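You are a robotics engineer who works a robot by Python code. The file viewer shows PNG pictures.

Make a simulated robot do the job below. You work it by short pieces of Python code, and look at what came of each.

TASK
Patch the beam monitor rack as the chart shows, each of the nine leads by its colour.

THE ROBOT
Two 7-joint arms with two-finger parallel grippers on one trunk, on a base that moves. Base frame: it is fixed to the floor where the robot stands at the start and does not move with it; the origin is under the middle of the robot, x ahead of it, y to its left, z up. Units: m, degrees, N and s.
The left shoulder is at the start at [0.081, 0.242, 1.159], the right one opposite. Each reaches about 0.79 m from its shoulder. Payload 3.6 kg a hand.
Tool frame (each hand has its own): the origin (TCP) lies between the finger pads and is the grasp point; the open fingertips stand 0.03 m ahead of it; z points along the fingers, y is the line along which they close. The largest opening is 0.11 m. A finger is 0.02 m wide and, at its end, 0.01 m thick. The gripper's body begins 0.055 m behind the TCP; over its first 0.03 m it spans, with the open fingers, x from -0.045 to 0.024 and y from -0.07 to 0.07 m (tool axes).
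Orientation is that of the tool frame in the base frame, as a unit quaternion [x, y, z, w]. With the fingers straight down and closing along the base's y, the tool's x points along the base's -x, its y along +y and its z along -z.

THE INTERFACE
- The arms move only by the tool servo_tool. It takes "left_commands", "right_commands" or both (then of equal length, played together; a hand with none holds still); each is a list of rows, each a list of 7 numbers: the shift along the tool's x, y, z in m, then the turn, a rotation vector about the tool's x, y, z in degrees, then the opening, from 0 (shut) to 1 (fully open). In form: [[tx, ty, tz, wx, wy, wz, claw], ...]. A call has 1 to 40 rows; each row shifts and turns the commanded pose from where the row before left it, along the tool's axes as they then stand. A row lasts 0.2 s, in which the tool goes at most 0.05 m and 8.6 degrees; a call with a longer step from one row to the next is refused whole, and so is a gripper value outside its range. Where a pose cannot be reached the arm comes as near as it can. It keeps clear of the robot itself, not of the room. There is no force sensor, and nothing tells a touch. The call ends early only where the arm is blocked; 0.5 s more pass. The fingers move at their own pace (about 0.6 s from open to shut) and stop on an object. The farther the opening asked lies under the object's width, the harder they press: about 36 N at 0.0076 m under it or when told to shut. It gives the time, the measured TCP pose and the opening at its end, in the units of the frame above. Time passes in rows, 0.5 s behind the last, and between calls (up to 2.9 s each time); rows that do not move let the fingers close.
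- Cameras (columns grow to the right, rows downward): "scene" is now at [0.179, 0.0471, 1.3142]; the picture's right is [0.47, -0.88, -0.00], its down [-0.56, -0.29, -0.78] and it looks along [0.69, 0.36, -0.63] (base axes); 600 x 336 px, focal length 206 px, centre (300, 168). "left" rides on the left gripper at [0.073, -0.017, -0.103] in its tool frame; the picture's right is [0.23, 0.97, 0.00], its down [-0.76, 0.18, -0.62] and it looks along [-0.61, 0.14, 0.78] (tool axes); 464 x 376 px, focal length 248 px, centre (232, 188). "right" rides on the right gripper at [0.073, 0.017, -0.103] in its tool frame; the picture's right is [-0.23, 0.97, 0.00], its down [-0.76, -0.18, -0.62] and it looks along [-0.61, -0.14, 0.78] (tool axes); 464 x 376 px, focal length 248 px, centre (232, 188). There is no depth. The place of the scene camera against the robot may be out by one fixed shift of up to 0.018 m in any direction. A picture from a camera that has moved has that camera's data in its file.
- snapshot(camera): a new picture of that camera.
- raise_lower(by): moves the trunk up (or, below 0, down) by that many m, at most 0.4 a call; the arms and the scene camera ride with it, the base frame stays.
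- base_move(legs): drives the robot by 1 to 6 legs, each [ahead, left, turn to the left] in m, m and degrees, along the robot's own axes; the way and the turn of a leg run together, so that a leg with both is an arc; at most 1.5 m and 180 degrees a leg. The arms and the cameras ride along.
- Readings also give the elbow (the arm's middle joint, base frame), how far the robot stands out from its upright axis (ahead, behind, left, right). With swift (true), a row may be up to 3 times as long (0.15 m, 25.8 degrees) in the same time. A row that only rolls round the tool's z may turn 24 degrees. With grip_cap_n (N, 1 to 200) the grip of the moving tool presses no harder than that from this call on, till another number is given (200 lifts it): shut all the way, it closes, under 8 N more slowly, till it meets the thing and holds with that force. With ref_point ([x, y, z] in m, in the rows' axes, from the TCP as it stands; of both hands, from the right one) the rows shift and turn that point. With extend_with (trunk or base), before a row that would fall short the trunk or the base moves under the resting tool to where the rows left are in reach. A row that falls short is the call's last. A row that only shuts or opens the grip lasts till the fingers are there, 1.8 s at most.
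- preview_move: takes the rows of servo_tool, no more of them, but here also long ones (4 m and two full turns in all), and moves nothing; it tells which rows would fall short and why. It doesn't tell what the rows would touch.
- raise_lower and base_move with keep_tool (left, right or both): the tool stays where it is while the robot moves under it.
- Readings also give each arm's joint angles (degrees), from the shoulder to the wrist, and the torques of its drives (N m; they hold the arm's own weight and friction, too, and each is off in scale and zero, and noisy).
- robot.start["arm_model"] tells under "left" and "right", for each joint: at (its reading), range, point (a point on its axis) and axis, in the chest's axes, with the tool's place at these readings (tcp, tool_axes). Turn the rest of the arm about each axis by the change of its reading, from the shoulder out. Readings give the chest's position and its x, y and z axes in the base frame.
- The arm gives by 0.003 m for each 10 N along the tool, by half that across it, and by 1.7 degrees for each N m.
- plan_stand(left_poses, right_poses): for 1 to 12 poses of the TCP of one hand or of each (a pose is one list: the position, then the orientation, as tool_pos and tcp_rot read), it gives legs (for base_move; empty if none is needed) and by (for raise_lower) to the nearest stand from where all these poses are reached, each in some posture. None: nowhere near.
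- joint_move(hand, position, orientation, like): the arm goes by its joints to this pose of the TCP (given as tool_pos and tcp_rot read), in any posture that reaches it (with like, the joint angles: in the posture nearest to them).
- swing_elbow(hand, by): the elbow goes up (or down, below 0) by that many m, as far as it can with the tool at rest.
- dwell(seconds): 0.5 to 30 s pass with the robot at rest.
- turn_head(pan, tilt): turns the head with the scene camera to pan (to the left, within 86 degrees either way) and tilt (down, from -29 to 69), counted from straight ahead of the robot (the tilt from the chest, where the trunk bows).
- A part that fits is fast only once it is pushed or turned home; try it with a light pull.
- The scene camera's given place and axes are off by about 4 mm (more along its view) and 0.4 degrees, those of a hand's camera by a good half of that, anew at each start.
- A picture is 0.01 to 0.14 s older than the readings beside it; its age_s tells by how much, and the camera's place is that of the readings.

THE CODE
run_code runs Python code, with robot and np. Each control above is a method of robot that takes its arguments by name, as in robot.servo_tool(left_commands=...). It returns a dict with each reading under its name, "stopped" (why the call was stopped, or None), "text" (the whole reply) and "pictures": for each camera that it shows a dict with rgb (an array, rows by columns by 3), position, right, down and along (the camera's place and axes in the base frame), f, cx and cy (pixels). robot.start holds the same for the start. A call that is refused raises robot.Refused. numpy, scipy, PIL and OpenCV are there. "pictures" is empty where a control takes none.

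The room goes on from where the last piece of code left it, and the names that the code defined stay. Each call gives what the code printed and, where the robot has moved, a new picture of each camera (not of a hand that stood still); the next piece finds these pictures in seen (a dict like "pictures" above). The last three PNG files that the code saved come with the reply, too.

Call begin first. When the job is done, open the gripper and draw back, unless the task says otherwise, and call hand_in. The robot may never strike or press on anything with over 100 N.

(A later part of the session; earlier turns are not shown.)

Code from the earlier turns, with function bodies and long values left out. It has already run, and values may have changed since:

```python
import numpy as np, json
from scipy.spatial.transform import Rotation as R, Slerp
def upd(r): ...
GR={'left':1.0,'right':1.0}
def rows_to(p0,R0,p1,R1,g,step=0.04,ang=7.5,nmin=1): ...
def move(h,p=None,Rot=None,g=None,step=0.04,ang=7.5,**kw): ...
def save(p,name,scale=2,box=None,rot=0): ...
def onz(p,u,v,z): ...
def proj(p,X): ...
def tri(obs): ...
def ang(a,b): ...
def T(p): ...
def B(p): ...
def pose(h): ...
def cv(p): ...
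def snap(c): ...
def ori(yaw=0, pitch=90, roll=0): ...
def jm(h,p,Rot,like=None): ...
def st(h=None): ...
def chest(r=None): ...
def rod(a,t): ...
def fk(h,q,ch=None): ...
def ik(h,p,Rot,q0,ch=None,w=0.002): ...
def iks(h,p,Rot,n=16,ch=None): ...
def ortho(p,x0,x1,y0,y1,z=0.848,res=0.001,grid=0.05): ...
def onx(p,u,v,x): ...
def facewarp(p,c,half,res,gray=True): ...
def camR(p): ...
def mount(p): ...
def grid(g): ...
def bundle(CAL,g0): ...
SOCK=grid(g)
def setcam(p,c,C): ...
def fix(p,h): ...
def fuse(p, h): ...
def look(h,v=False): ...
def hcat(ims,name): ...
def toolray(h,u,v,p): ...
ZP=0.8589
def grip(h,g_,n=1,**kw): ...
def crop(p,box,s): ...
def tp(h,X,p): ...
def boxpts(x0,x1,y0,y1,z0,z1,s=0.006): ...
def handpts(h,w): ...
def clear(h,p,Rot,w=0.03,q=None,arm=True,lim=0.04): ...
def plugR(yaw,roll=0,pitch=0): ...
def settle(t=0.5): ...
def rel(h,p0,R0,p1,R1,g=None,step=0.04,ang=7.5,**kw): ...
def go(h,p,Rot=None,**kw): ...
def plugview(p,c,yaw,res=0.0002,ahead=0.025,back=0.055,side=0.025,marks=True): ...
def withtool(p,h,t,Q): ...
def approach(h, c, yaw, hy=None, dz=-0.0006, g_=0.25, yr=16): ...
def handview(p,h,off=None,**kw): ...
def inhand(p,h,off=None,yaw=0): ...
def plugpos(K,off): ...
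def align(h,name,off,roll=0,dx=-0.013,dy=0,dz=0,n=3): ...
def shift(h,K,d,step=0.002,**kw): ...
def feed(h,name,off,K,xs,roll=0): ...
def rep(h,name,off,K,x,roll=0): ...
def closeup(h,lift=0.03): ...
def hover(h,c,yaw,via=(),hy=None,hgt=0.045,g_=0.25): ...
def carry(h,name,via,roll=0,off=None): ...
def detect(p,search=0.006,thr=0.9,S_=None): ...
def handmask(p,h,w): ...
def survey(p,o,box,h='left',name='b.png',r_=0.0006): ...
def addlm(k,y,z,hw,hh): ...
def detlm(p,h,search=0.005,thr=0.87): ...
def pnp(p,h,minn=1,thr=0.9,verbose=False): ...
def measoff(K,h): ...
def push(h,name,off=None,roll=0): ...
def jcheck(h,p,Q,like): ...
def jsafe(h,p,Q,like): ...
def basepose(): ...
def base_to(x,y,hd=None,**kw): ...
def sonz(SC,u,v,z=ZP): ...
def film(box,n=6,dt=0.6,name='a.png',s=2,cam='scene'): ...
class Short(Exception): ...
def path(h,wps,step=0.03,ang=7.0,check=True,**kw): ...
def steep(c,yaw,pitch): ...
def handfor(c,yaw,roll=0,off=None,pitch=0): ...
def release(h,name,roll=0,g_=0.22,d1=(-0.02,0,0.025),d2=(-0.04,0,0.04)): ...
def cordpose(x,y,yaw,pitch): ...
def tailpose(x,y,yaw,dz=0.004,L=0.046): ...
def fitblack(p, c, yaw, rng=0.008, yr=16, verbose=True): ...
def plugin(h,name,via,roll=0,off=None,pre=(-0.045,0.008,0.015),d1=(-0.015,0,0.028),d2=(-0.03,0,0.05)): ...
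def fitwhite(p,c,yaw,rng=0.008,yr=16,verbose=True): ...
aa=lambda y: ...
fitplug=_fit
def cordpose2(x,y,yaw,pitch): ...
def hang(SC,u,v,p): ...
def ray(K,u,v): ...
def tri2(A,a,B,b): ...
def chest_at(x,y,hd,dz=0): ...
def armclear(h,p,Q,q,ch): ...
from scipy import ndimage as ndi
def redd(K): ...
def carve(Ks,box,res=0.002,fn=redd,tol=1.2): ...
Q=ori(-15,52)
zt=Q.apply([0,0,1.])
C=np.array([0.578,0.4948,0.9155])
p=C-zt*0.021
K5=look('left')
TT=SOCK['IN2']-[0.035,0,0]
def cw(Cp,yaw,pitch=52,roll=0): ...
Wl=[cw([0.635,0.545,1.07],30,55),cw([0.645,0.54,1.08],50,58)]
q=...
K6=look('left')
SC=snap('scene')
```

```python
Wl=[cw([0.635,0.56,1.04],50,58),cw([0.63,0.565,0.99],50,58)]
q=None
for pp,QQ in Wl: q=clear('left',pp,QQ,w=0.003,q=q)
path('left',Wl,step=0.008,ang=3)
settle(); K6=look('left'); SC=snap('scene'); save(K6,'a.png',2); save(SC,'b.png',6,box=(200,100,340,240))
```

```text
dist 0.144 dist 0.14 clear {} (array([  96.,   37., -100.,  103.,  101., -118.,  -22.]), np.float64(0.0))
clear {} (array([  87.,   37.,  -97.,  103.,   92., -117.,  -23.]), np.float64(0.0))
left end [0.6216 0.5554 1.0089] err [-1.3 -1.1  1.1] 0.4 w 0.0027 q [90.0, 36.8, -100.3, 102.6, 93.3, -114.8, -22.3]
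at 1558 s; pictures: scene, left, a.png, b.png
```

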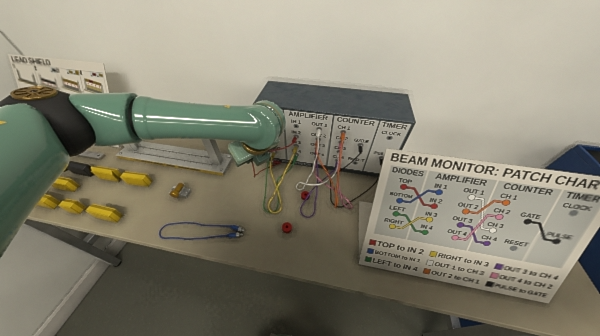

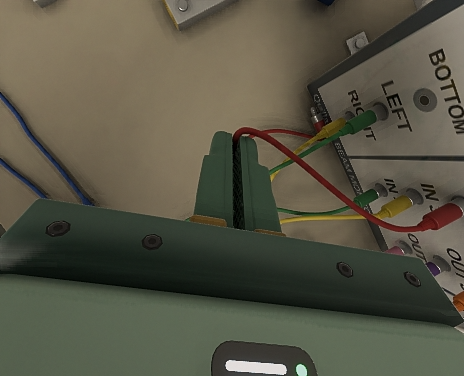

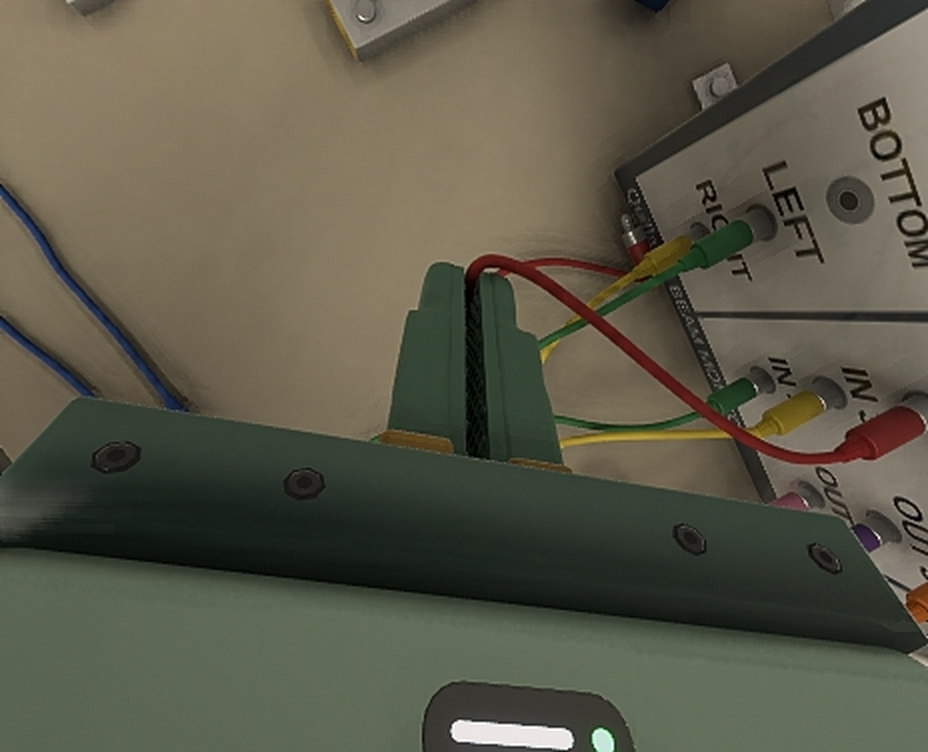

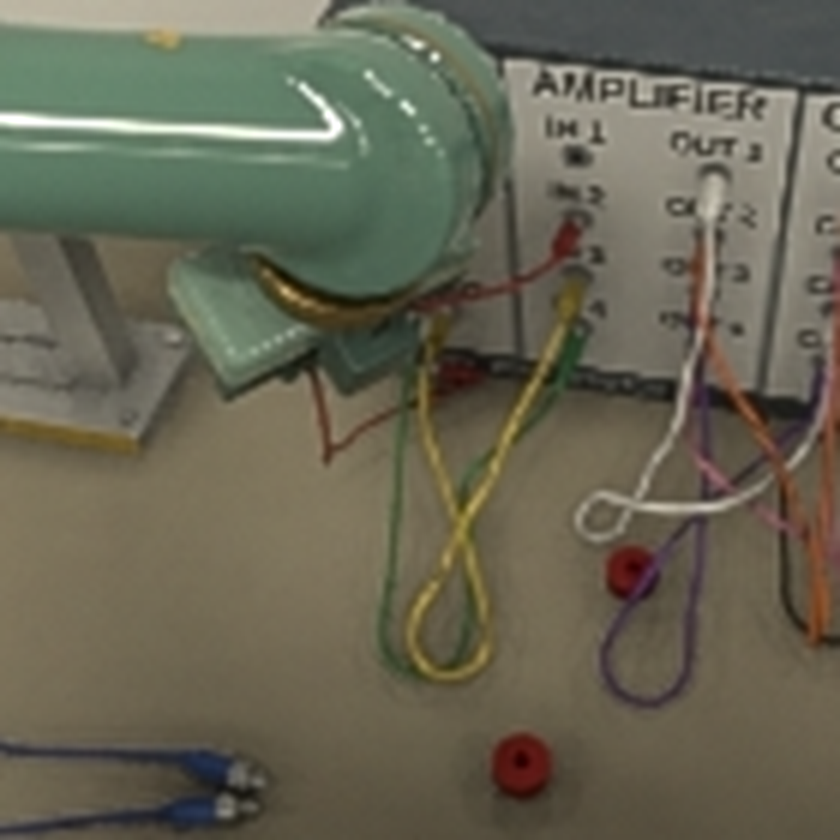

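```python
Wl=[cw([0.632,0.565,0.96],60,60),cw([0.636,0.562,0.94],62,62)]
q=None
for pp,QQ in Wl: q=clear('left',pp,QQ,w=0.003,q=q)
path('left',Wl,step=0.008,ang=3)
settle(); K6=look('left'); save(K6,'a.png',2)
grip('left',0.16,3)
p,Q=pose('left'); zt=Q.apply([0,0,1.])
path('left',[(p-zt*0.03+[0,0,0.01],Q),(p-zt*0.04+[0,0,0.06],Q)],step=0.012)
path('left',[([0.57,0.61,1.04],ori(0,50))],step=0.025,ang=6)
settle(); K7=look('left'); SC=snap('scene'); save(K7,'b.png',2); save(SC,'c.png',6,box=(200,100,340,240))
```

```text
dist 0.141 dist 0.142 clear {} (array([  84.,   34.,  -96.,   95.,   94., -117.,  -16.]), np.float64(0.0))
clear {} (array([  80.,   33.,  -94.,   91.,   92., -115.,  -18.]), np.float64(0.0))
left end [0.6322 0.5532 0.9598] err [ 0.8 -0.1  1.3] 0.6 w 0.0027 q [84.8, 32.3, -99.9, 90.9, 93.2, -110.1, -18.7]
left end [0.625  0.5374 1.0551] err [2.  0.3 0.1] 0.2 w 0.0178 q [97.0, 32.6, -99.7, 97.2, 109.9, -121.1, -11.2]
left end [0.568  0.6104 1.0385] err [-2.   0.4 -1.5] 0.3 w 0.0177 q [82.3, 70.7, -92.7, 130.9, 60.2, -77.1, -85.4]
at 1567 s; pictures: scene, left, a.png, b.png, c.png
```

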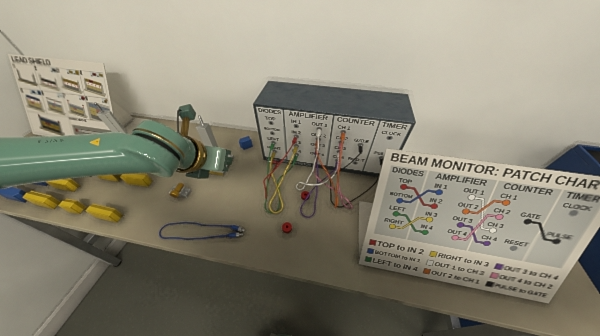

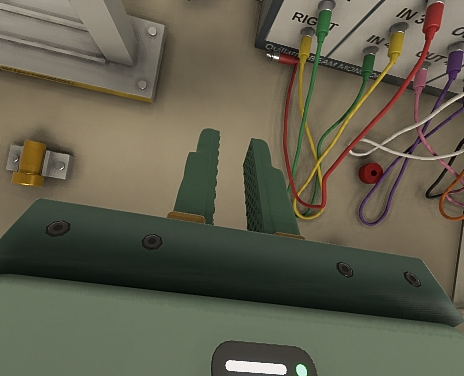

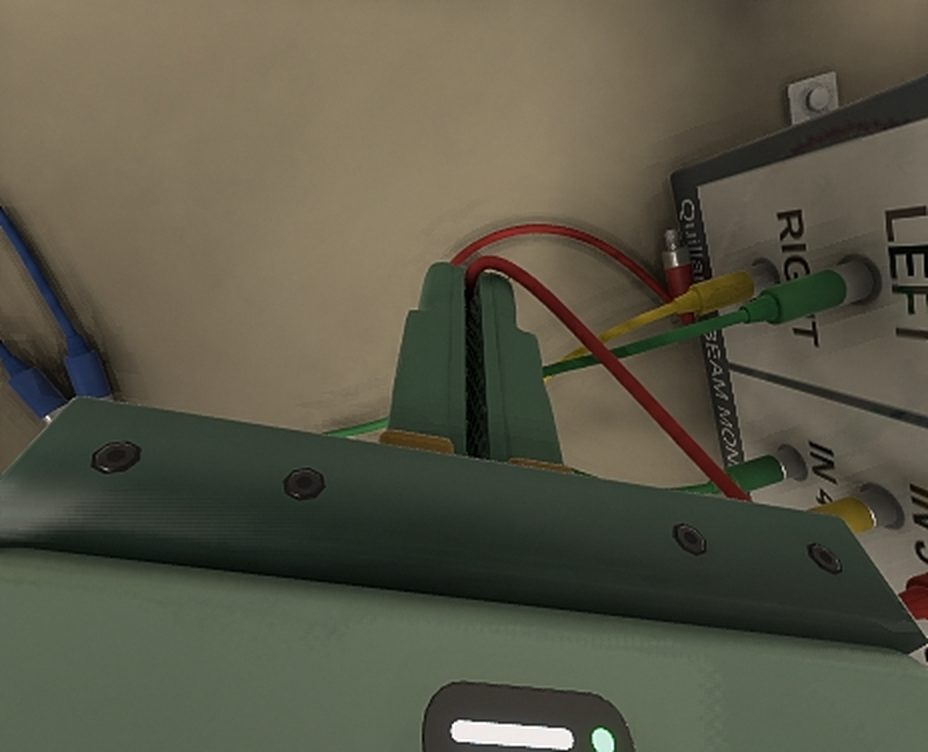

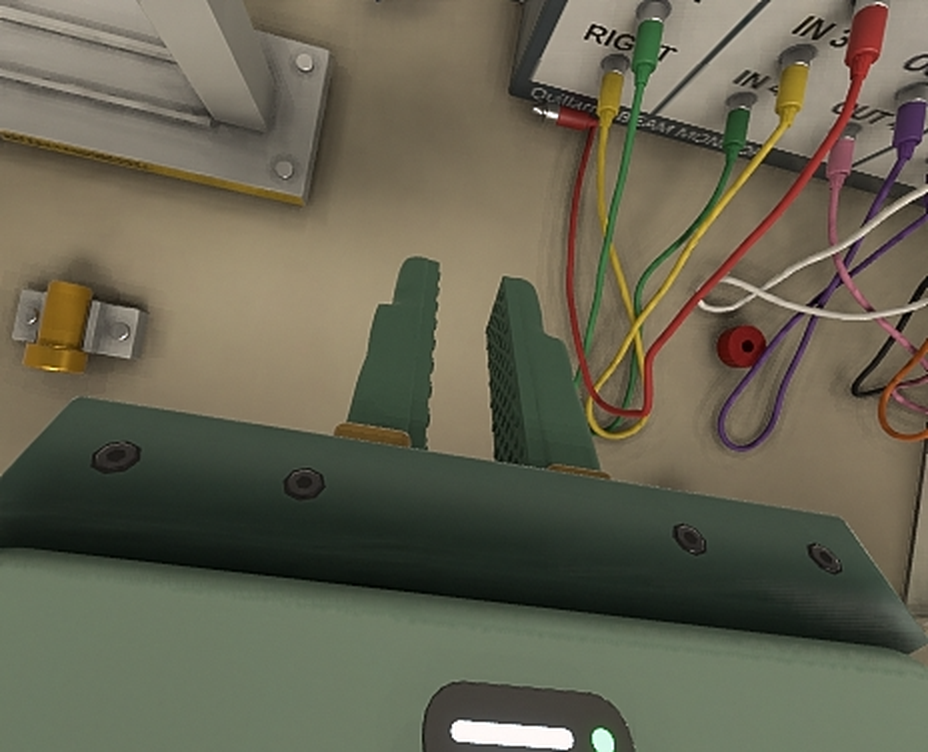

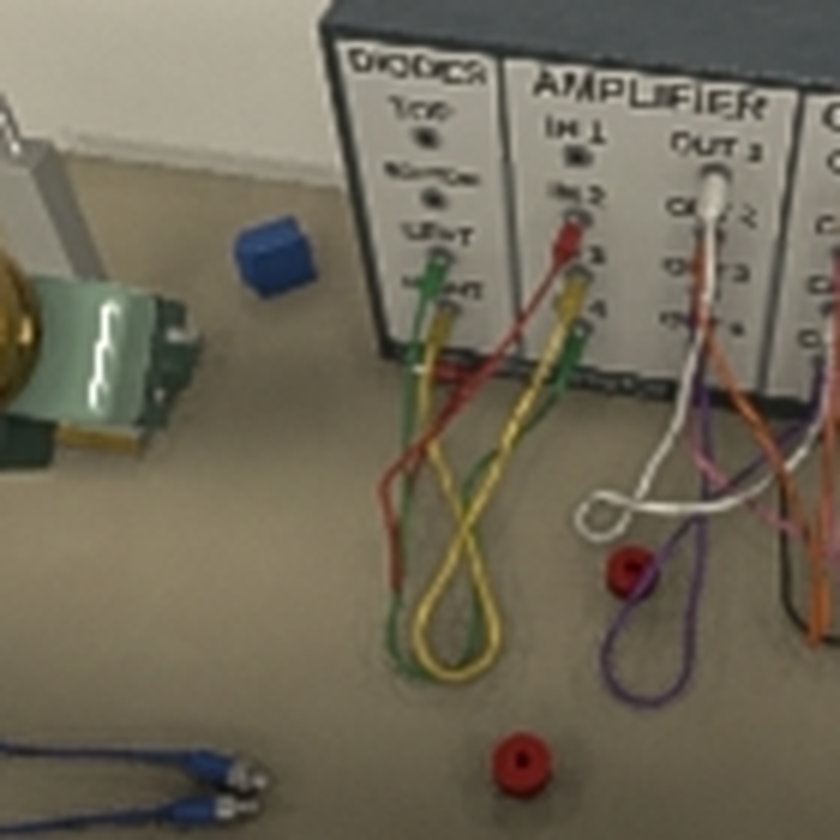

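```python
path('left',[([0.575,0.535,1.03],ori(0,50))],step=0.025,ang=6)
settle(); K8=look('left'); save(K8,'a.png',2)
path('left',[([0.60,0.64,0.98],ori(-10,50,-25))],step=0.025,ang=6)
settle(); K9=look('left'); save(K9,'b.png',2)
print(K7['n'],K8['n'],K9['n'])
def greend(K):
    im=np.asarray(K['rgb']).astype(float); m=(im[...,1]>1.5*im[...,0])&(im[...,1]>1.35*im[...,2])&(im[...,1]>40)
    return ndi.distance_transform_edt(~m)
from scipy.cluster.hierarchy import fclusterdata
def slices(P,x0,x1,dx=0.01):
    for x in np.arange(x0,x1,dx):
        s=P[(P[:,0]>=x-1e-6)&(P[:,0]<x+dx-1e-4)]
        if len(s)>1:
            lab=fclusterdata(s,0.004,criterion='distance')
            print([np.round(s[lab==l].mean(0),3).tolist()+[int((lab==l).sum())] for l in np.unique(lab) if (lab==l).sum()>2])
for fn in (redd,greend):
    X,cnt=carve([K7,K8,K9],[(0.52,0.76),(0.44,0.60),(0.85,1.0)],fn=fn); print(fn.__name__); slices(X[cnt>=3],0.52,0.76)
```

```text
left end [0.5767 0.5354 1.0312] err [1.7 0.4 1.2] 0.2 w 0.0177 q [82.3, 55.5, -93.9, 128.6, 62.0, -89.5, -71.3]
left end [0.598  0.6409 0.9781] err [-2.   0.9 -1.9] 0.3 w 0.0177 q [73.2, 71.1, -92.1, 116.6, 53.0, -53.0, -84.3]
0 2 4
redd
[[0.607, 0.524, 0.878, 20]]
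[[0.614, 0.525, 0.875, 78], [0.618, 0.5, 0.957, 14]]
[[0.624, 0.527, 0.872, 84], [0.624, 0.497, 0.959, 46]]
[[0.634, 0.491, 0.962, 53], [0.634, 0.529, 0.869, 80]]
[[0.644, 0.486, 0.966, 55], [0.644, 0.53, 0.868, 76]]
[[0.654, 0.481, 0.97, 59], [0.654, 0.532, 0.868, 77]]
[[0.664, 0.476, 0.974, 49], [0.664, 0.532, 0.866, 82]]
[[0.674, 0.533, 0.865, 77], [0.674, 0.472, 0.978, 51]]
[[0.684, 0.468, 0.98, 49], [0.684, 0.533, 0.864, 79]]
[[0.694, 0.533, 0.862, 82], [0.693, 0.465, 0.982, 32]]
[[0.704, 0.532, 0.86, 60]]
[[0.726, 0.55, 0.889, 62]]
[[0.735, 0.547, 0.877, 262]]
[[0.744, 0.545, 0.863, 364]]
[[0.752, 0.544, 0.855, 125]]
greend
[[0.605, 0.518, 0.885, 53]]
[[0.614, 0.52, 0.891, 55]]
[[0.624, 0.522, 0.896, 54]]
[[0.634, 0.524, 0.902, 59], [0.638, 0.495, 0.892, 11]]
[[0.644, 0.527, 0.909, 53], [0.644, 0.494, 0.892, 37]]
[[0.655, 0.488, 0.896, 49], [0.654, 0.528, 0.915, 56]]
[[0.664, 0.53, 0.921, 49], [0.663, 0.482, 0.897, 38]]
[[0.674, 0.532, 0.926, 50]]
[[0.684, 0.533, 0.931, 48]]
[[0.694, 0.534, 0.936, 56]]
[[0.704, 0.535, 0.939, 50]]
[[0.714, 0.537, 0.943, 56], [0.716, 0.461, 0.906, 43]]
[[0.725, 0.461, 0.907, 192], [0.725, 0.538, 0.946, 146]]
[[0.734, 0.536, 0.943, 227], [0.734, 0.458, 0.905, 317]]
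[[0.744, 0.456, 0.902, 290], [0.743, 0.534, 0.938, 107]]
[[0.751, 0.531, 0.932, 10], [0.752, 0.452, 0.897, 77]]
at 1571 s; pictures: scene, left, a.png, b.png
```

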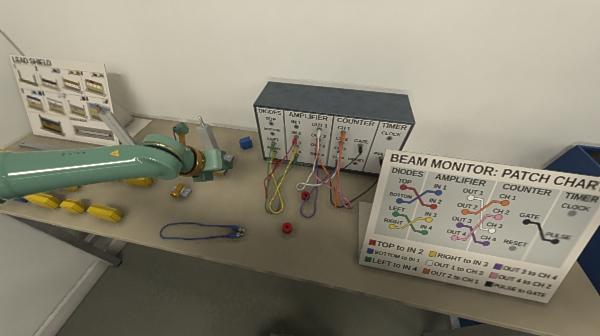

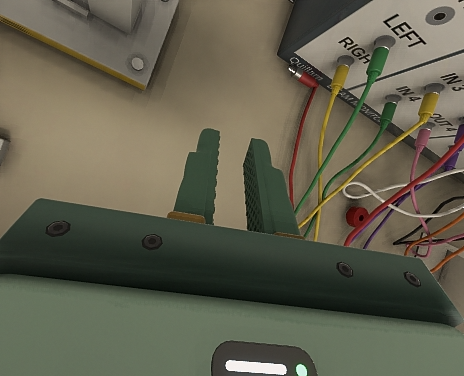

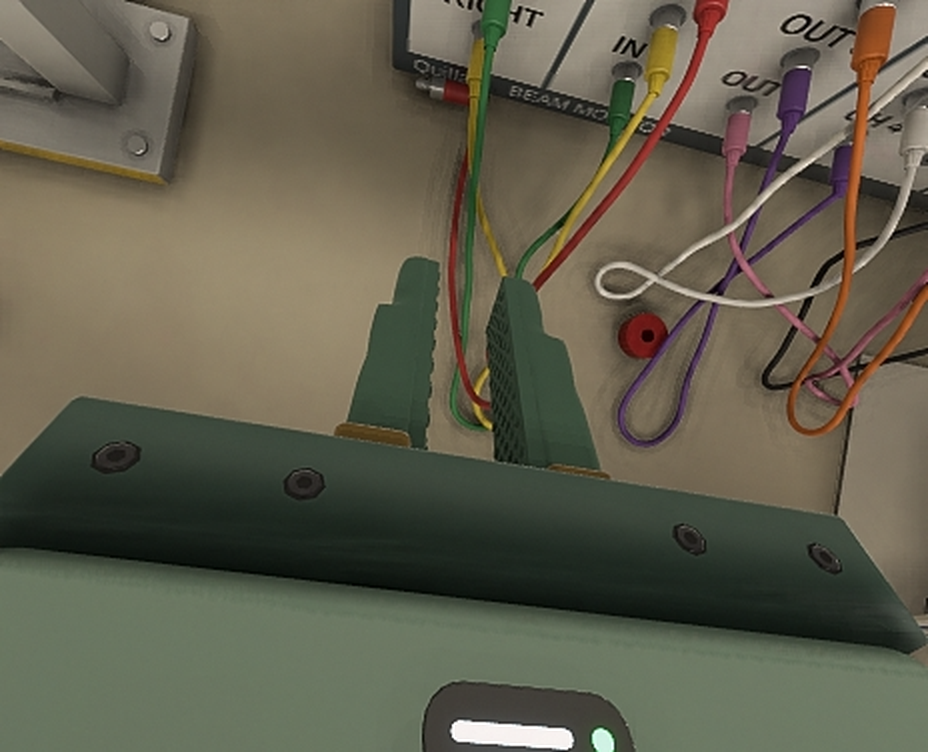

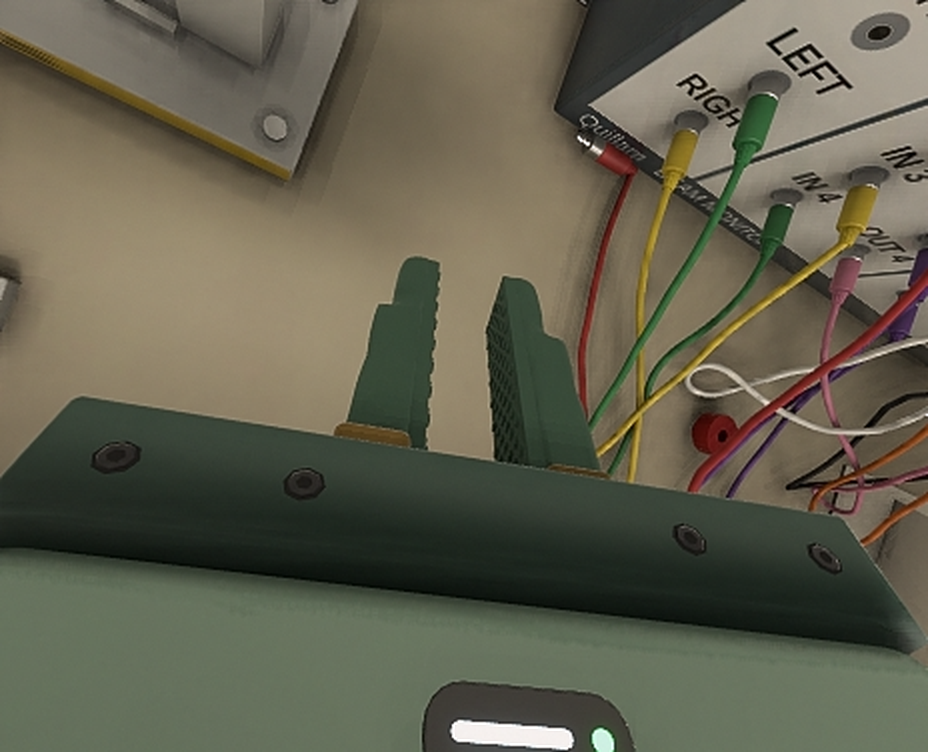

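```python
GREEN=np.array([[0.57,0.512,0.865],[0.605,0.518,0.885],[0.634,0.524,0.902],[0.664,0.53,0.921],[0.694,0.534,0.936],[0.75,0.537,0.945]])
RED=np.array([[0.575,0.505,0.92],[0.565,0.51,0.90],[0.585,0.52,0.885],[0.607,0.524,0.876],[0.634,0.529,0.868],[0.664,0.532,0.864],[0.704,0.532,0.86],[0.74,0.53,0.858]])
YEL=np.array([[0.72,0.537,0.902],[0.68,0.522,0.885],[0.64,0.502,0.868]])
def dens(P,n=20): return np.concatenate([np.linspace(a,b,n) for a,b in zip(P[:-1],P[1:])])
def intool(P,p,Q):
    T_=Q.inv().apply(dens(P)-p); s=T_[(np.abs(T_[:,0])<0.013)&(T_[:,2]<0.032)&(T_[:,2]>-0.06)]
    return (np.round(s[0]*1000).tolist(),np.round(s[-1]*1000).tolist()) if len(s) else None
for yaw,pit,ro in [(-25,55,0),(-15,55,-20),(-10,60,-25),(0,60,-30),(-15,65,-20)]:
    Q=R.from_euler('x',ro,degrees=True)*ori(yaw,pit); C=np.array([0.66,0.5318,0.8645]); p=C-Q.apply([0,0,0.025])
    cor=Q.apply([[sx*0.009,sy*0.018,0.03] for sx in(-1,1) for sy in(-1,1)])+p
    print(yaw,pit,ro,'z',np.round(Q.apply([0,0,1]),2),'lowest',round(cor[:,2].min(),4),'green',intool(GREEN,p,Q),'red',intool(RED,p,Q),'yel',intool(YEL,p,Q)); clear('left',p,Q,w=0.016)
```

```text
-25 55 0 z [ 0.52 -0.24 -0.82] lowest 0.8552 green ([-12.0, 28.0, -17.0], [11.0, 14.0, -18.0]) red ([-12.0, 10.0, 13.0], [7.0, -5.0, 31.0]) yel ([13.0, 19.0, 20.0], [-3.0, 35.0, 19.0])
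clear {} (array([  66.,   47.,  -91.,   94.,   57.,  -46., -128.]), np.float64(0.0))
-15 55 -20 z [ 0.55 -0.42 -0.72] lowest 0.8495 green ([-12.0, 29.0, -14.0], [12.0, 24.0, -13.0]) red ([-13.0, 7.0, 14.0], [7.0, -3.0, 31.0]) yel ([13.0, 19.0, 25.0], [-11.0, 32.0, 24.0])
clear {'body-table': 21} (array([  66.,   51.,  -95.,   91.,   57.,  -24., -122.]), np.float64(0.0))
-10 60 -25 z [ 0.49 -0.44 -0.75] lowest 0.8486 green ([-12.0, 28.0, -12.0], [12.0, 26.0, -13.0]) red ([-12.0, 5.0, 17.0], [8.0, -2.0, 31.0]) yel ([13.0, 19.0, 24.0], [-13.0, 30.0, 26.0])
clear {'body-table': 22} (array([  60.,   50.,  -85.,   89.,   76.,  -31., -133.]), np.float64(0.0))
0 60 -30 z [ 0.5  -0.43 -0.75] lowest 0.8479 green ([-12.0, 25.0, -13.0], [12.0, 28.0, -14.0]) red ([-12.0, 2.0, 17.0], [8.0, -1.0, 31.0]) yel ([11.0, 21.0, 24.0], [-11.0, 25.0, 25.0])
clear {'body-table': 21} (array([  58.,   50.,  -82.,   89.,   73.,  -33., -120.]), np.float64(0.0))
-15 65 -20 z [ 0.41 -0.41 -0.81] lowest 0.8502 green ([-13.0, 28.0, -12.0], [12.0, 23.0, -16.0]) red ([-12.0, 6.0, 18.0], [10.0, -4.0, 31.0]) yel ([13.0, 19.0, 23.0], [-11.0, 32.0, 26.0])
clear {'body-table': 35} (array([  60.,   48.,  -79.,   86.,   83.,  -43., -142.]), np.float64(0.0))
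at 1571 s; pictures: none, as the robot has not moved
```

```python
Q=R.from_euler('x',-12,degrees=True)*ori(-16,55); C=np.array([0.66,0.5318,0.864]); zt=Q.apply([0,0,1.]); p=C-zt*0.025
cor=Q.apply([[sx*0.009,sy*0.018,0.03] for sx in(-1,1) for sy in(-1,1)])+p; print(cor[:,2].min(),intool(GREEN,p,Q),intool(RED,p,Q))
GR['left']=0.15
path('left',[(p-zt*0.075,Q)],step=0.02)
path('left',[(p-zt*0.025,Q)],step=0.012)
settle(); K4=look('left'); save(K4,'a.png',3,box=(130,0,330,230))
X,cnt=carve([K7,K9,K4],[(0.63,0.72),(0.50,0.56),(0.85,0.90)],res=0.001); slices(X[cnt>=3],0.63,0.72)
print(K4['n'],K4['tool'][0]-(p-zt*0.025))
```

```text
0.8510887803030558 ([-12.0, 27.0, -16.0], [13.0, 19.0, -16.0]) ([-12.0, 7.0, 13.0], [8.0, -3.0, 31.0])
left end [0.6073 0.5627 0.9428] err [ 2.4 -1.6  2. ] 0.2 w 0.0163 q [73.8, 61.0, -97.1, 109.4, 56.5, -40.4, -113.1]
left end [0.632  0.5474 0.9029] err [-0.4 -0.6  0.5] 0.3 w 0.0163 q [71.6, 53.6, -99.0, 99.6, 52.5, -35.4, -112.7]
[[0.647, 0.527, 0.863, 38]]
[[0.655, 0.528, 0.863, 566]]
[[0.664, 0.529, 0.862, 704]]
[[0.675, 0.531, 0.862, 728]]
[[0.684, 0.531, 0.862, 770]]
[[0.694, 0.531, 0.86, 761]]
[[0.704, 0.531, 0.859, 713]]
[[0.718, 0.557, 0.898, 107], [0.715, 0.531, 0.859, 665]]
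0 [ 0.     -0.0004 -0.001 ]
at 1574 s; pictures: scene, left, a.png
```

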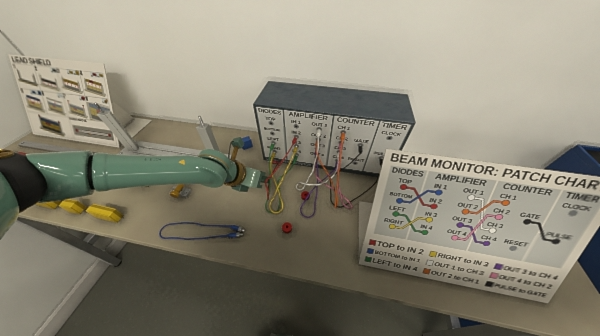

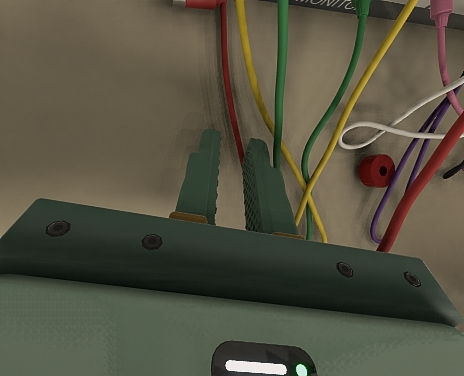

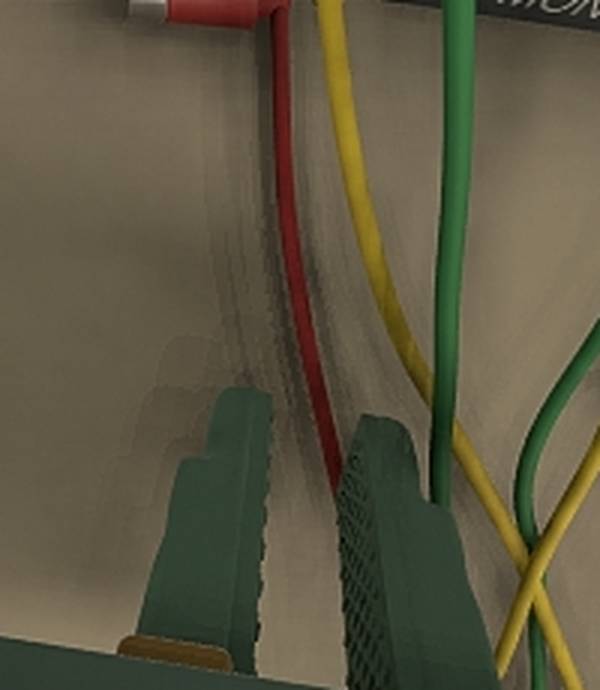

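```python
RED=np.array([[0.575,0.505,0.92],[0.565,0.51,0.90],[0.585,0.517,0.885],[0.607,0.521,0.875],[0.634,0.5255,0.866],[0.664,0.529,0.8625],[0.69,0.531,0.86],[0.74,0.53,0.858]])
Q=R.from_euler('x',-13,degrees=True)*ori(-10,57); C=np.array([0.662,0.5275,0.8648]); zt=Q.apply([0,0,1.]); p=C-zt*0.025
cor=Q.apply([[sx*0.009,sy*0.018,0.03] for sx in(-1,1) for sy in(-1,1)])+p; print(cor[:,2].min(),intool(GREEN,p,Q),intool(RED,p,Q))
path('left',[(p-zt*0.022,Q),(p,Q)],step=0.007)
settle(); K5=look('left')
print(grip('left',0.01,3)); settle()
path('left',[(p+[-0.008,0.012,0.004],Q)],step=0.008)
K6=look('left')
save(K5,'a.png',3,box=(130,0,330,230)); save(K6,'b.png',3,box=(130,0,330,230))
```

```text
0.8517619294716244 ([-13.0, 19.0, -19.0], [13.0, 14.0, -19.0]) ([-13.0, 3.0, 17.0], [6.0, -4.0, 32.0])
left end [0.6467 0.5356 0.885 ] err [-1.9  1.1  0.3] 0.3 w 0.0163 q [70.2, 48.2, -97.6, 94.2, 53.6, -39.4, -105.8]
0.0023
left end [0.6419 0.5491 0.8894] err [1.3 2.5 0.7] 0.4 w 0.0023 q [70.6, 50.7, -98.1, 96.0, 54.2, -38.4, -107.5]
at 1579 s; pictures: scene, left, a.png, b.png
```

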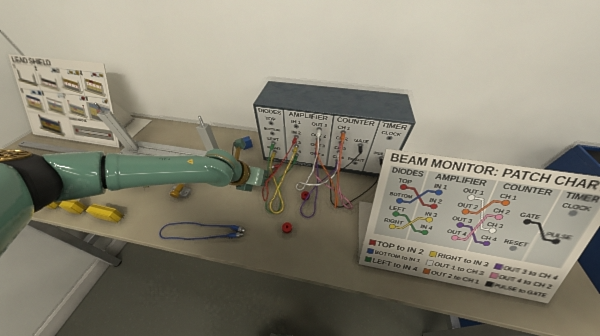

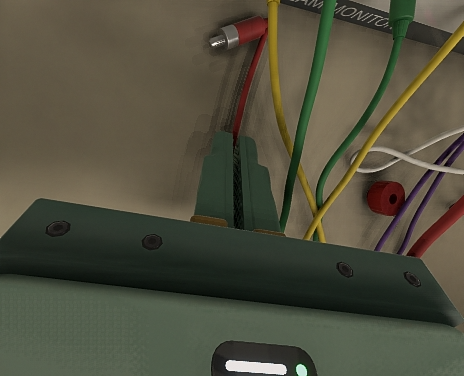

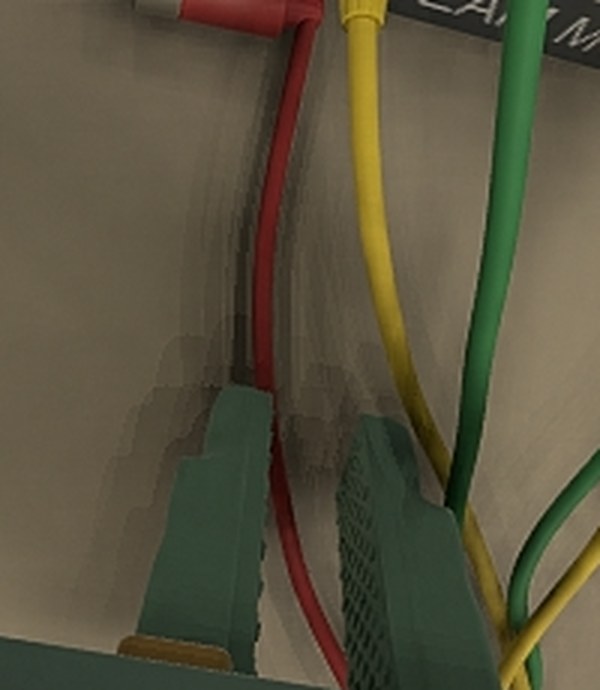

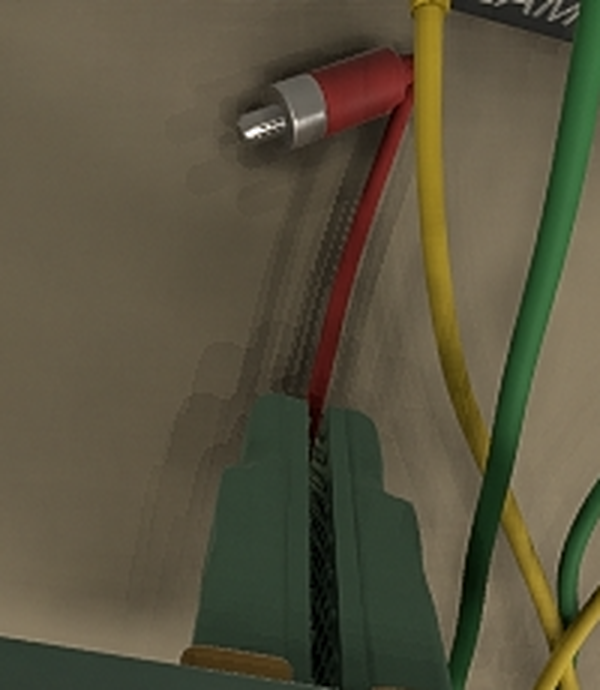

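```python
def cw2(Cp,yaw,pitch=57,roll=0):
    Q=R.from_euler('z',yaw,degrees=True)*R.from_euler('x',roll,degrees=True)*ori(0,pitch); return np.array(Cp,float)-Q.apply([0,0,0.025]),Q
Wl=[cw2([0.635,0.575,0.875],-5,57,-8),cw2([0.625,0.61,0.90],10,55,0),cw2([0.63,0.635,0.94],25,52,0)]
q=None
for pp,QQ in Wl: q=clear('left',pp,QQ,w=0.003,q=q)
path('left',Wl,step=0.008,ang=3)
settle(); K6=look('left'); SC=snap('scene'); save(K6,'a.png',2); save(SC,'b.png',6,box=(200,100,340,240))
```

```text
clear {} (array([  60.,   55.,  -83.,  102.,   55.,  -54., -105.]), np.float64(0.0))
clear {} (array([ 57.,  55., -77., 109.,  52., -79., -83.]), np.float64(0.0))
clear {} (array([ 56.,  54., -70., 111.,  56., -97., -66.]), np.float64(0.0))
left end [0.6135 0.625  0.9603] err [-2.6 -3.5  0.6] 0.5 w 0.0023 q [73.3, 55.0, -92.3, 112.0, 58.3, -91.5, -58.2]
at 1584 s; pictures: scene, left, a.png, b.png
```

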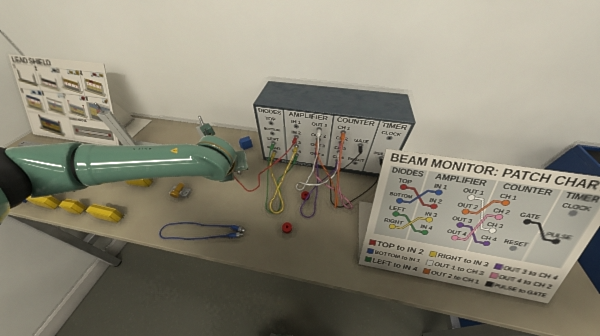

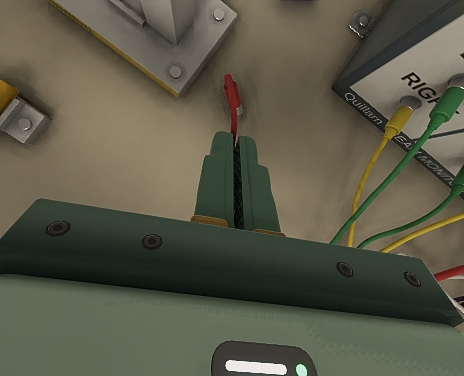

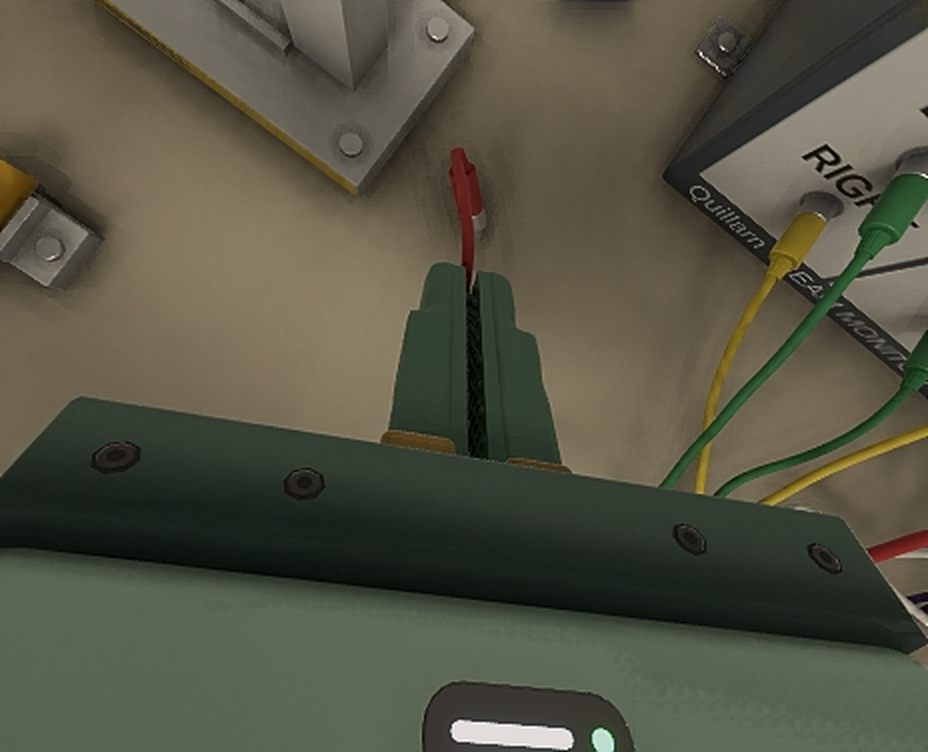

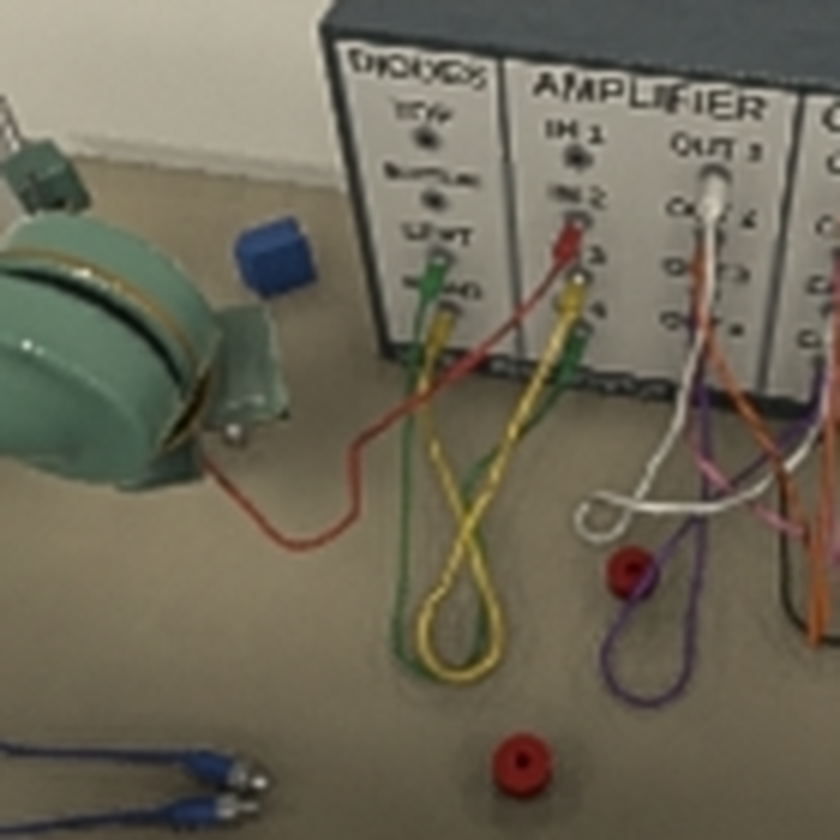

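```python
Wl=[cw2([0.63,0.635,0.968],25,52,0)]
path('left',Wl,step=0.008,ang=3); upd(robot.dwell(seconds=0.8))
Wl=[cw2([0.622,0.635,0.945],25,52,0),cw2([0.595,0.635,0.925],25,52,0),cw2([0.58,0.635,0.895],30,54,0),cw2([0.575,0.635,0.87],35,56,0)]
q=None
for pp,QQ in Wl: q=clear('left',pp,QQ,w=0.003,q=q)
path('left',Wl,step=0.007,ang=3)
settle(); K6=look('left'); SC=snap('scene'); save(K6,'a.png',2); save(SC,'b.png',6,box=(200,100,340,240))
```

```text
left end [0.6166 0.6294 0.9864] err [ 0.5  0.9 -1.3] 0.2 w 0.0023 q [75.8, 56.8, -90.6, 114.0, 62.5, -93.3, -59.7]
clear {} (array([ 65.,  56., -81., 114.,  58., -95., -62.]), np.float64(0.0))
clear {} (array([ 56.,  57., -76., 117.,  54., -97., -60.]), np.float64(0.0))
clear {} (array([  47.,   54.,  -70.,  115.,   52., -101.,  -56.]), np.float64(0.0))
clear {} (array([  45.,   52.,  -69.,  111.,   53., -102.,  -52.]), np.float64(0.0))
left end [0.5639 0.6269 0.8921] err [ 0.4 -0.1  1.4] 0.5 w 0.0023 q [66.2, 53.6, -95.7, 111.7, 56.7, -94.3, -43.0]
at 1590 s; pictures: scene, left, a.png, b.png
```

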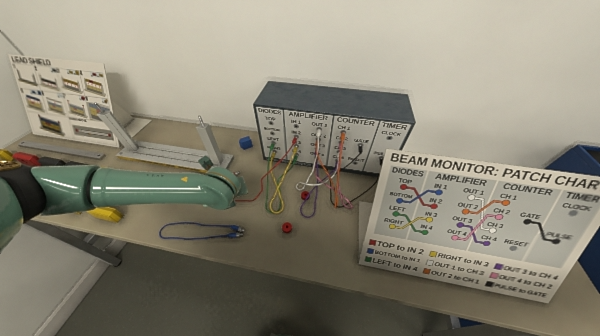

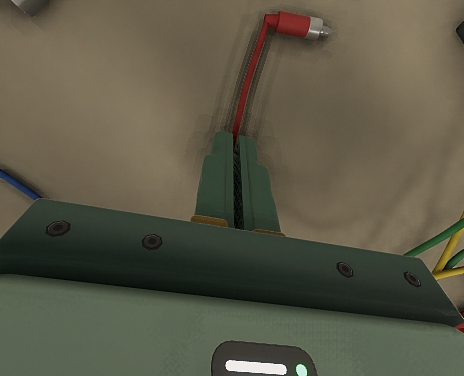

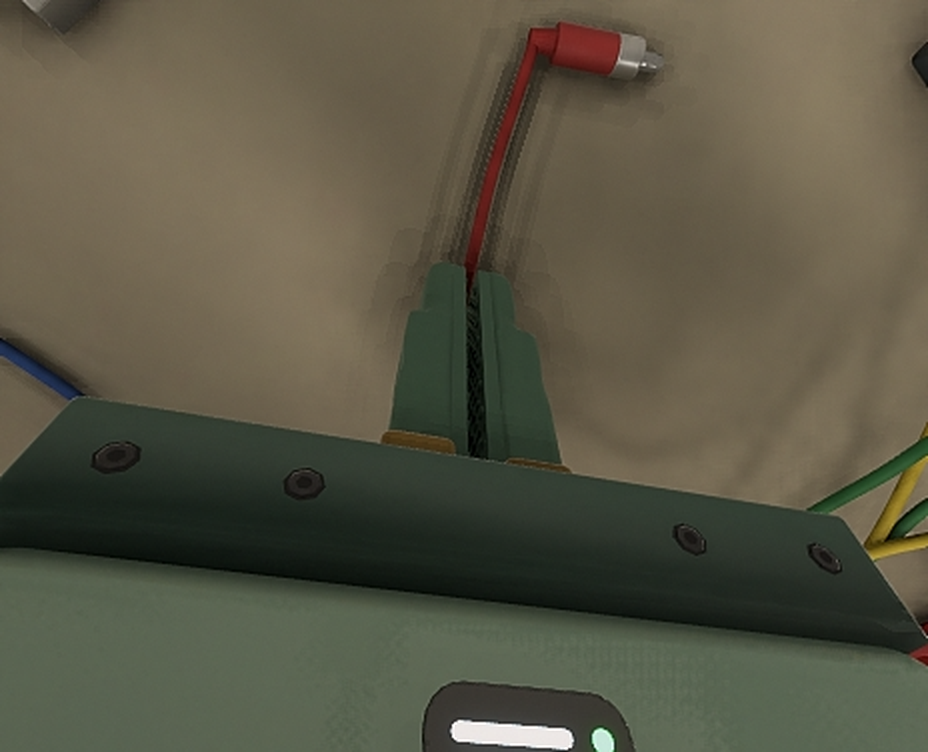

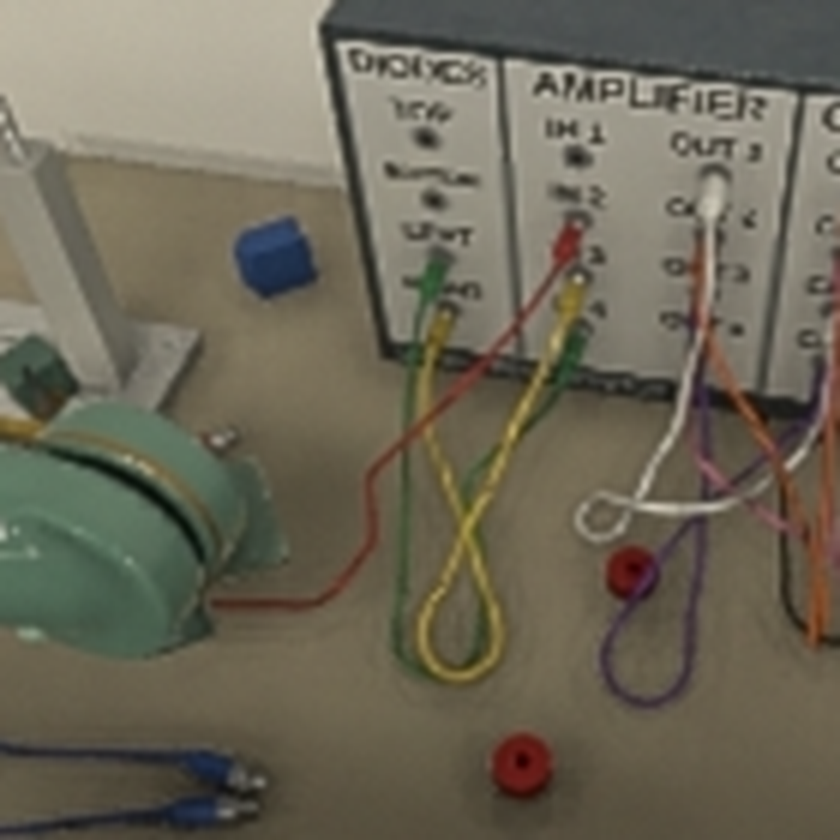

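```python
grip('left',0.07,3); grip('left',0.2,3)
p,Q=pose('left')
path('left',[(p+[0,0,0.035],Q)],step=0.006)
path('left',[([0.60,0.64,0.99],ori(0,50))],step=0.02,ang=6)
settle(); K=look('left'); save(K,'a.png',2)
ortho(K,0.52,0.80,0.46,0.76,z=ZP,res=0.0005,grid=0.05).save('b.png')
```

```text
left end [0.5653 0.6267 0.9279] err [ 0.5 -0.6  1. ] 0.1 w 0.0221 q [69.4, 55.5, -93.8, 116.1, 62.5, -99.4, -42.8]
left end [0.5983 0.6392 0.9913] err [-1.7 -0.8  1.3] 0.5 w 0.0221 q [75.3, 68.9, -92.2, 119.5, 52.8, -66.1, -92.2]
at 1596 s; pictures: scene, left, a.png, b.png
```

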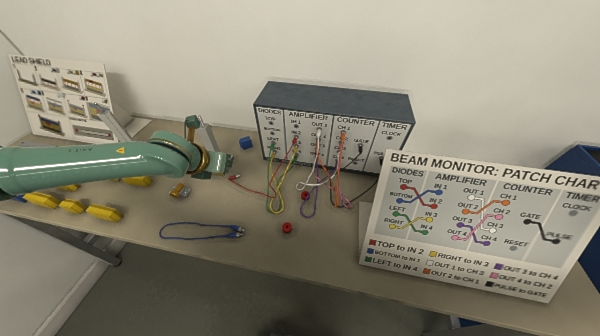

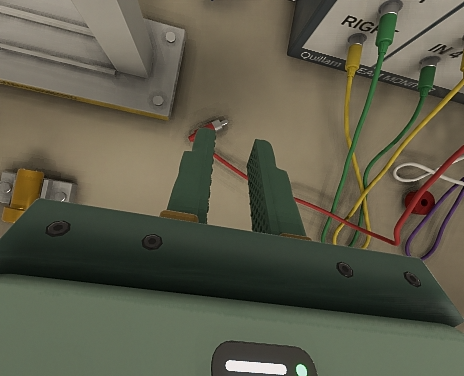

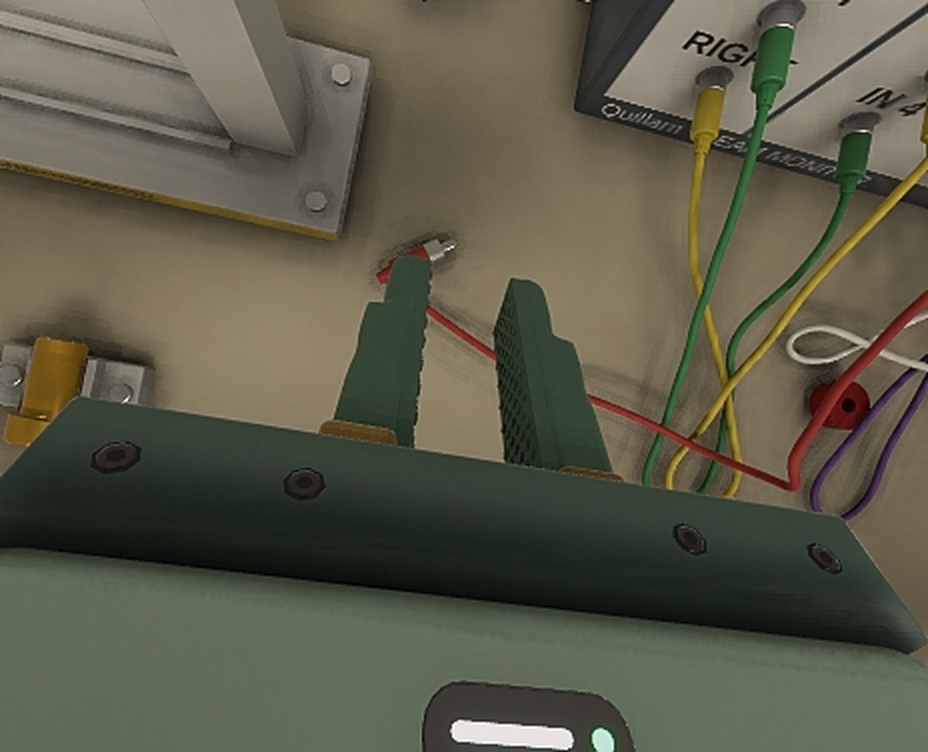

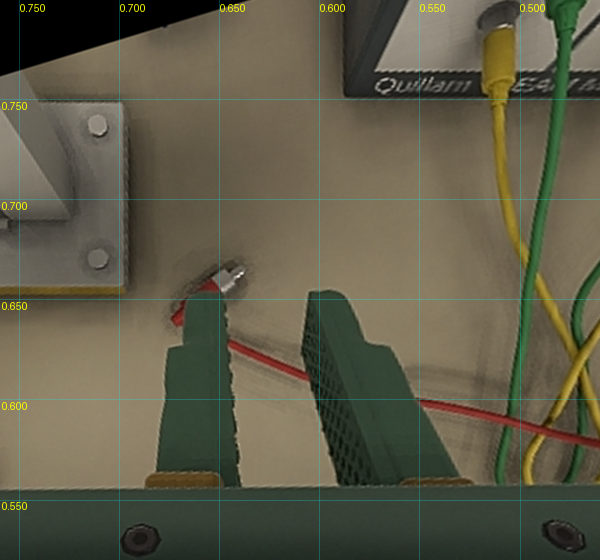

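```python
c=np.array([0.661,0.643,ZP]); y=-52
for hy in (-45,-35,-30):
    p,Q=handfor(c,hy); print(hy,p); clear('left',p,Q,w=0.026); clear('left',p+[0,0,0.06],Q,w=0.026)
```

```text
-45 [0.6377 0.6663 0.8805]
clear {'fing-post': 4, 'body-post': 8, 'body-clamp': 35, 'body-table': 35, 'cam-post': 19} (array([  77.,   60., -111.,   79.,  -37.,   21.,  -82.]), np.float64(0.0))
clear {'fing-post': 28, 'body-post': 8, 'cam-post': 19} (array([  99.,   61., -133.,   88.,  -28.,   19.,  -81.]), np.float64(0.0))
-35 [0.634  0.6619 0.8805]
clear {'fing-post': 10, 'body-post': 22, 'body-clamp': 31, 'body-table': 35, 'cam-post': 25} (array([  86.,   59., -126.,   86.,  -21.,    4.,  -77.]), np.float64(0.0))
clear {'fing-post': 34, 'body-post': 22, 'cam-post': 27} (array([ 103.,   62., -138.,   95.,  -59.,    5.,  -35.]), np.float64(0.0))
-30 [0.6325 0.6594 0.8805]
clear {'fing-post': 13, 'body-post': 29, 'body-clamp': 35, 'body-table': 35, 'cam-post': 28} (array([  86.,   59., -126.,   90.,   16.,   -4., -107.]), np.float64(0.0))
clear {'fing-post': 36, 'body-post': 29, 'cam-post': 31} (array([  81.,   68., -107.,   98.,   74.,  -19., -163.]), np.float64(0.0))
at 1596 s; pictures: none, as the robot has not moved
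```

```python
path('left',[([0.58,0.61,1.0],ori(-10,48))],step=0.02,ang=6)
base_to(0.10,0.45,None,keep_tool='left'); st()
settle(); K=look('left'); c,y=fitplug(K,c,y); hcat([plugview(K,c,y)],'a.png')
for hy in (-35,):
    p,Q=handfor(c,hy); print(hy,p); clear('left',p,Q,w=0.026); clear('left',p+[0,0,0.06],Q,w=0.026)
p,Q=handfor(SOCK['TOP'],0); clear('left',p,Q,w=0.011)
```

```text
left end [0.5807 0.6101 0.9979] err [ 0.7  0.1 -2.1] 0.3 w 0.0221 q [74.7, 71.3, -92.4, 124.6, 49.7, -59.4, -100.4]
base (array([0.103 , 0.4468]), -0.3000000000000007) took 3.3 [0.509, 0.315, 0.521, 0.615]
left [0.5807 0.6086 0.9991] z [ 0.6602 -0.1225 -0.7411] w 0.0221 q [74.5, 49.0, -92.2, 124.5, 51.4, -82.6, -79.0] elbow [0.3681 0.9027 1.1844]
right [ 0.5082 -0.0147  1.3085] z [ 0.5417 -0.1956 -0.8175] w 0.0217 q [93.1, 81.3, -46.5, 114.6, 128.3, -133.3, -85.6] elbow [ 0.218  -0.0988  1.2809]
base [0.103  0.4468] -0.3000000000000007 chest [0.1323 0.4488 1.2655] [0.509, 0.315, 0.521, 0.615] [-0.379, 0.384]
plug [0.661  0.6434 0.8589] yaw -53.9 shift [-0.4  0.8 -1.9] score 0.4
-35 [0.634  0.6623 0.8805]
clear {'fing-post': 10, 'body-post': 22, 'body-clamp': 31, 'body-table': 35, 'cam-post': 25} (array([  73.,   51., -107.,   95.,   36.,  -22., -124.]), np.float64(0.0))
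clear {'fing-post': 34, 'body-post': 22, 'cam-post': 26} (array([  77.,   56., -102.,  103.,   51.,  -30., -133.]), np.float64(0.0))
clear {'fing-rack': 5} (array([ 75.,  23., -77.,  89.,  57., -89., -86.]), np.float64(0.0))
at 1601 s; pictures: scene, right, left, a.png
```

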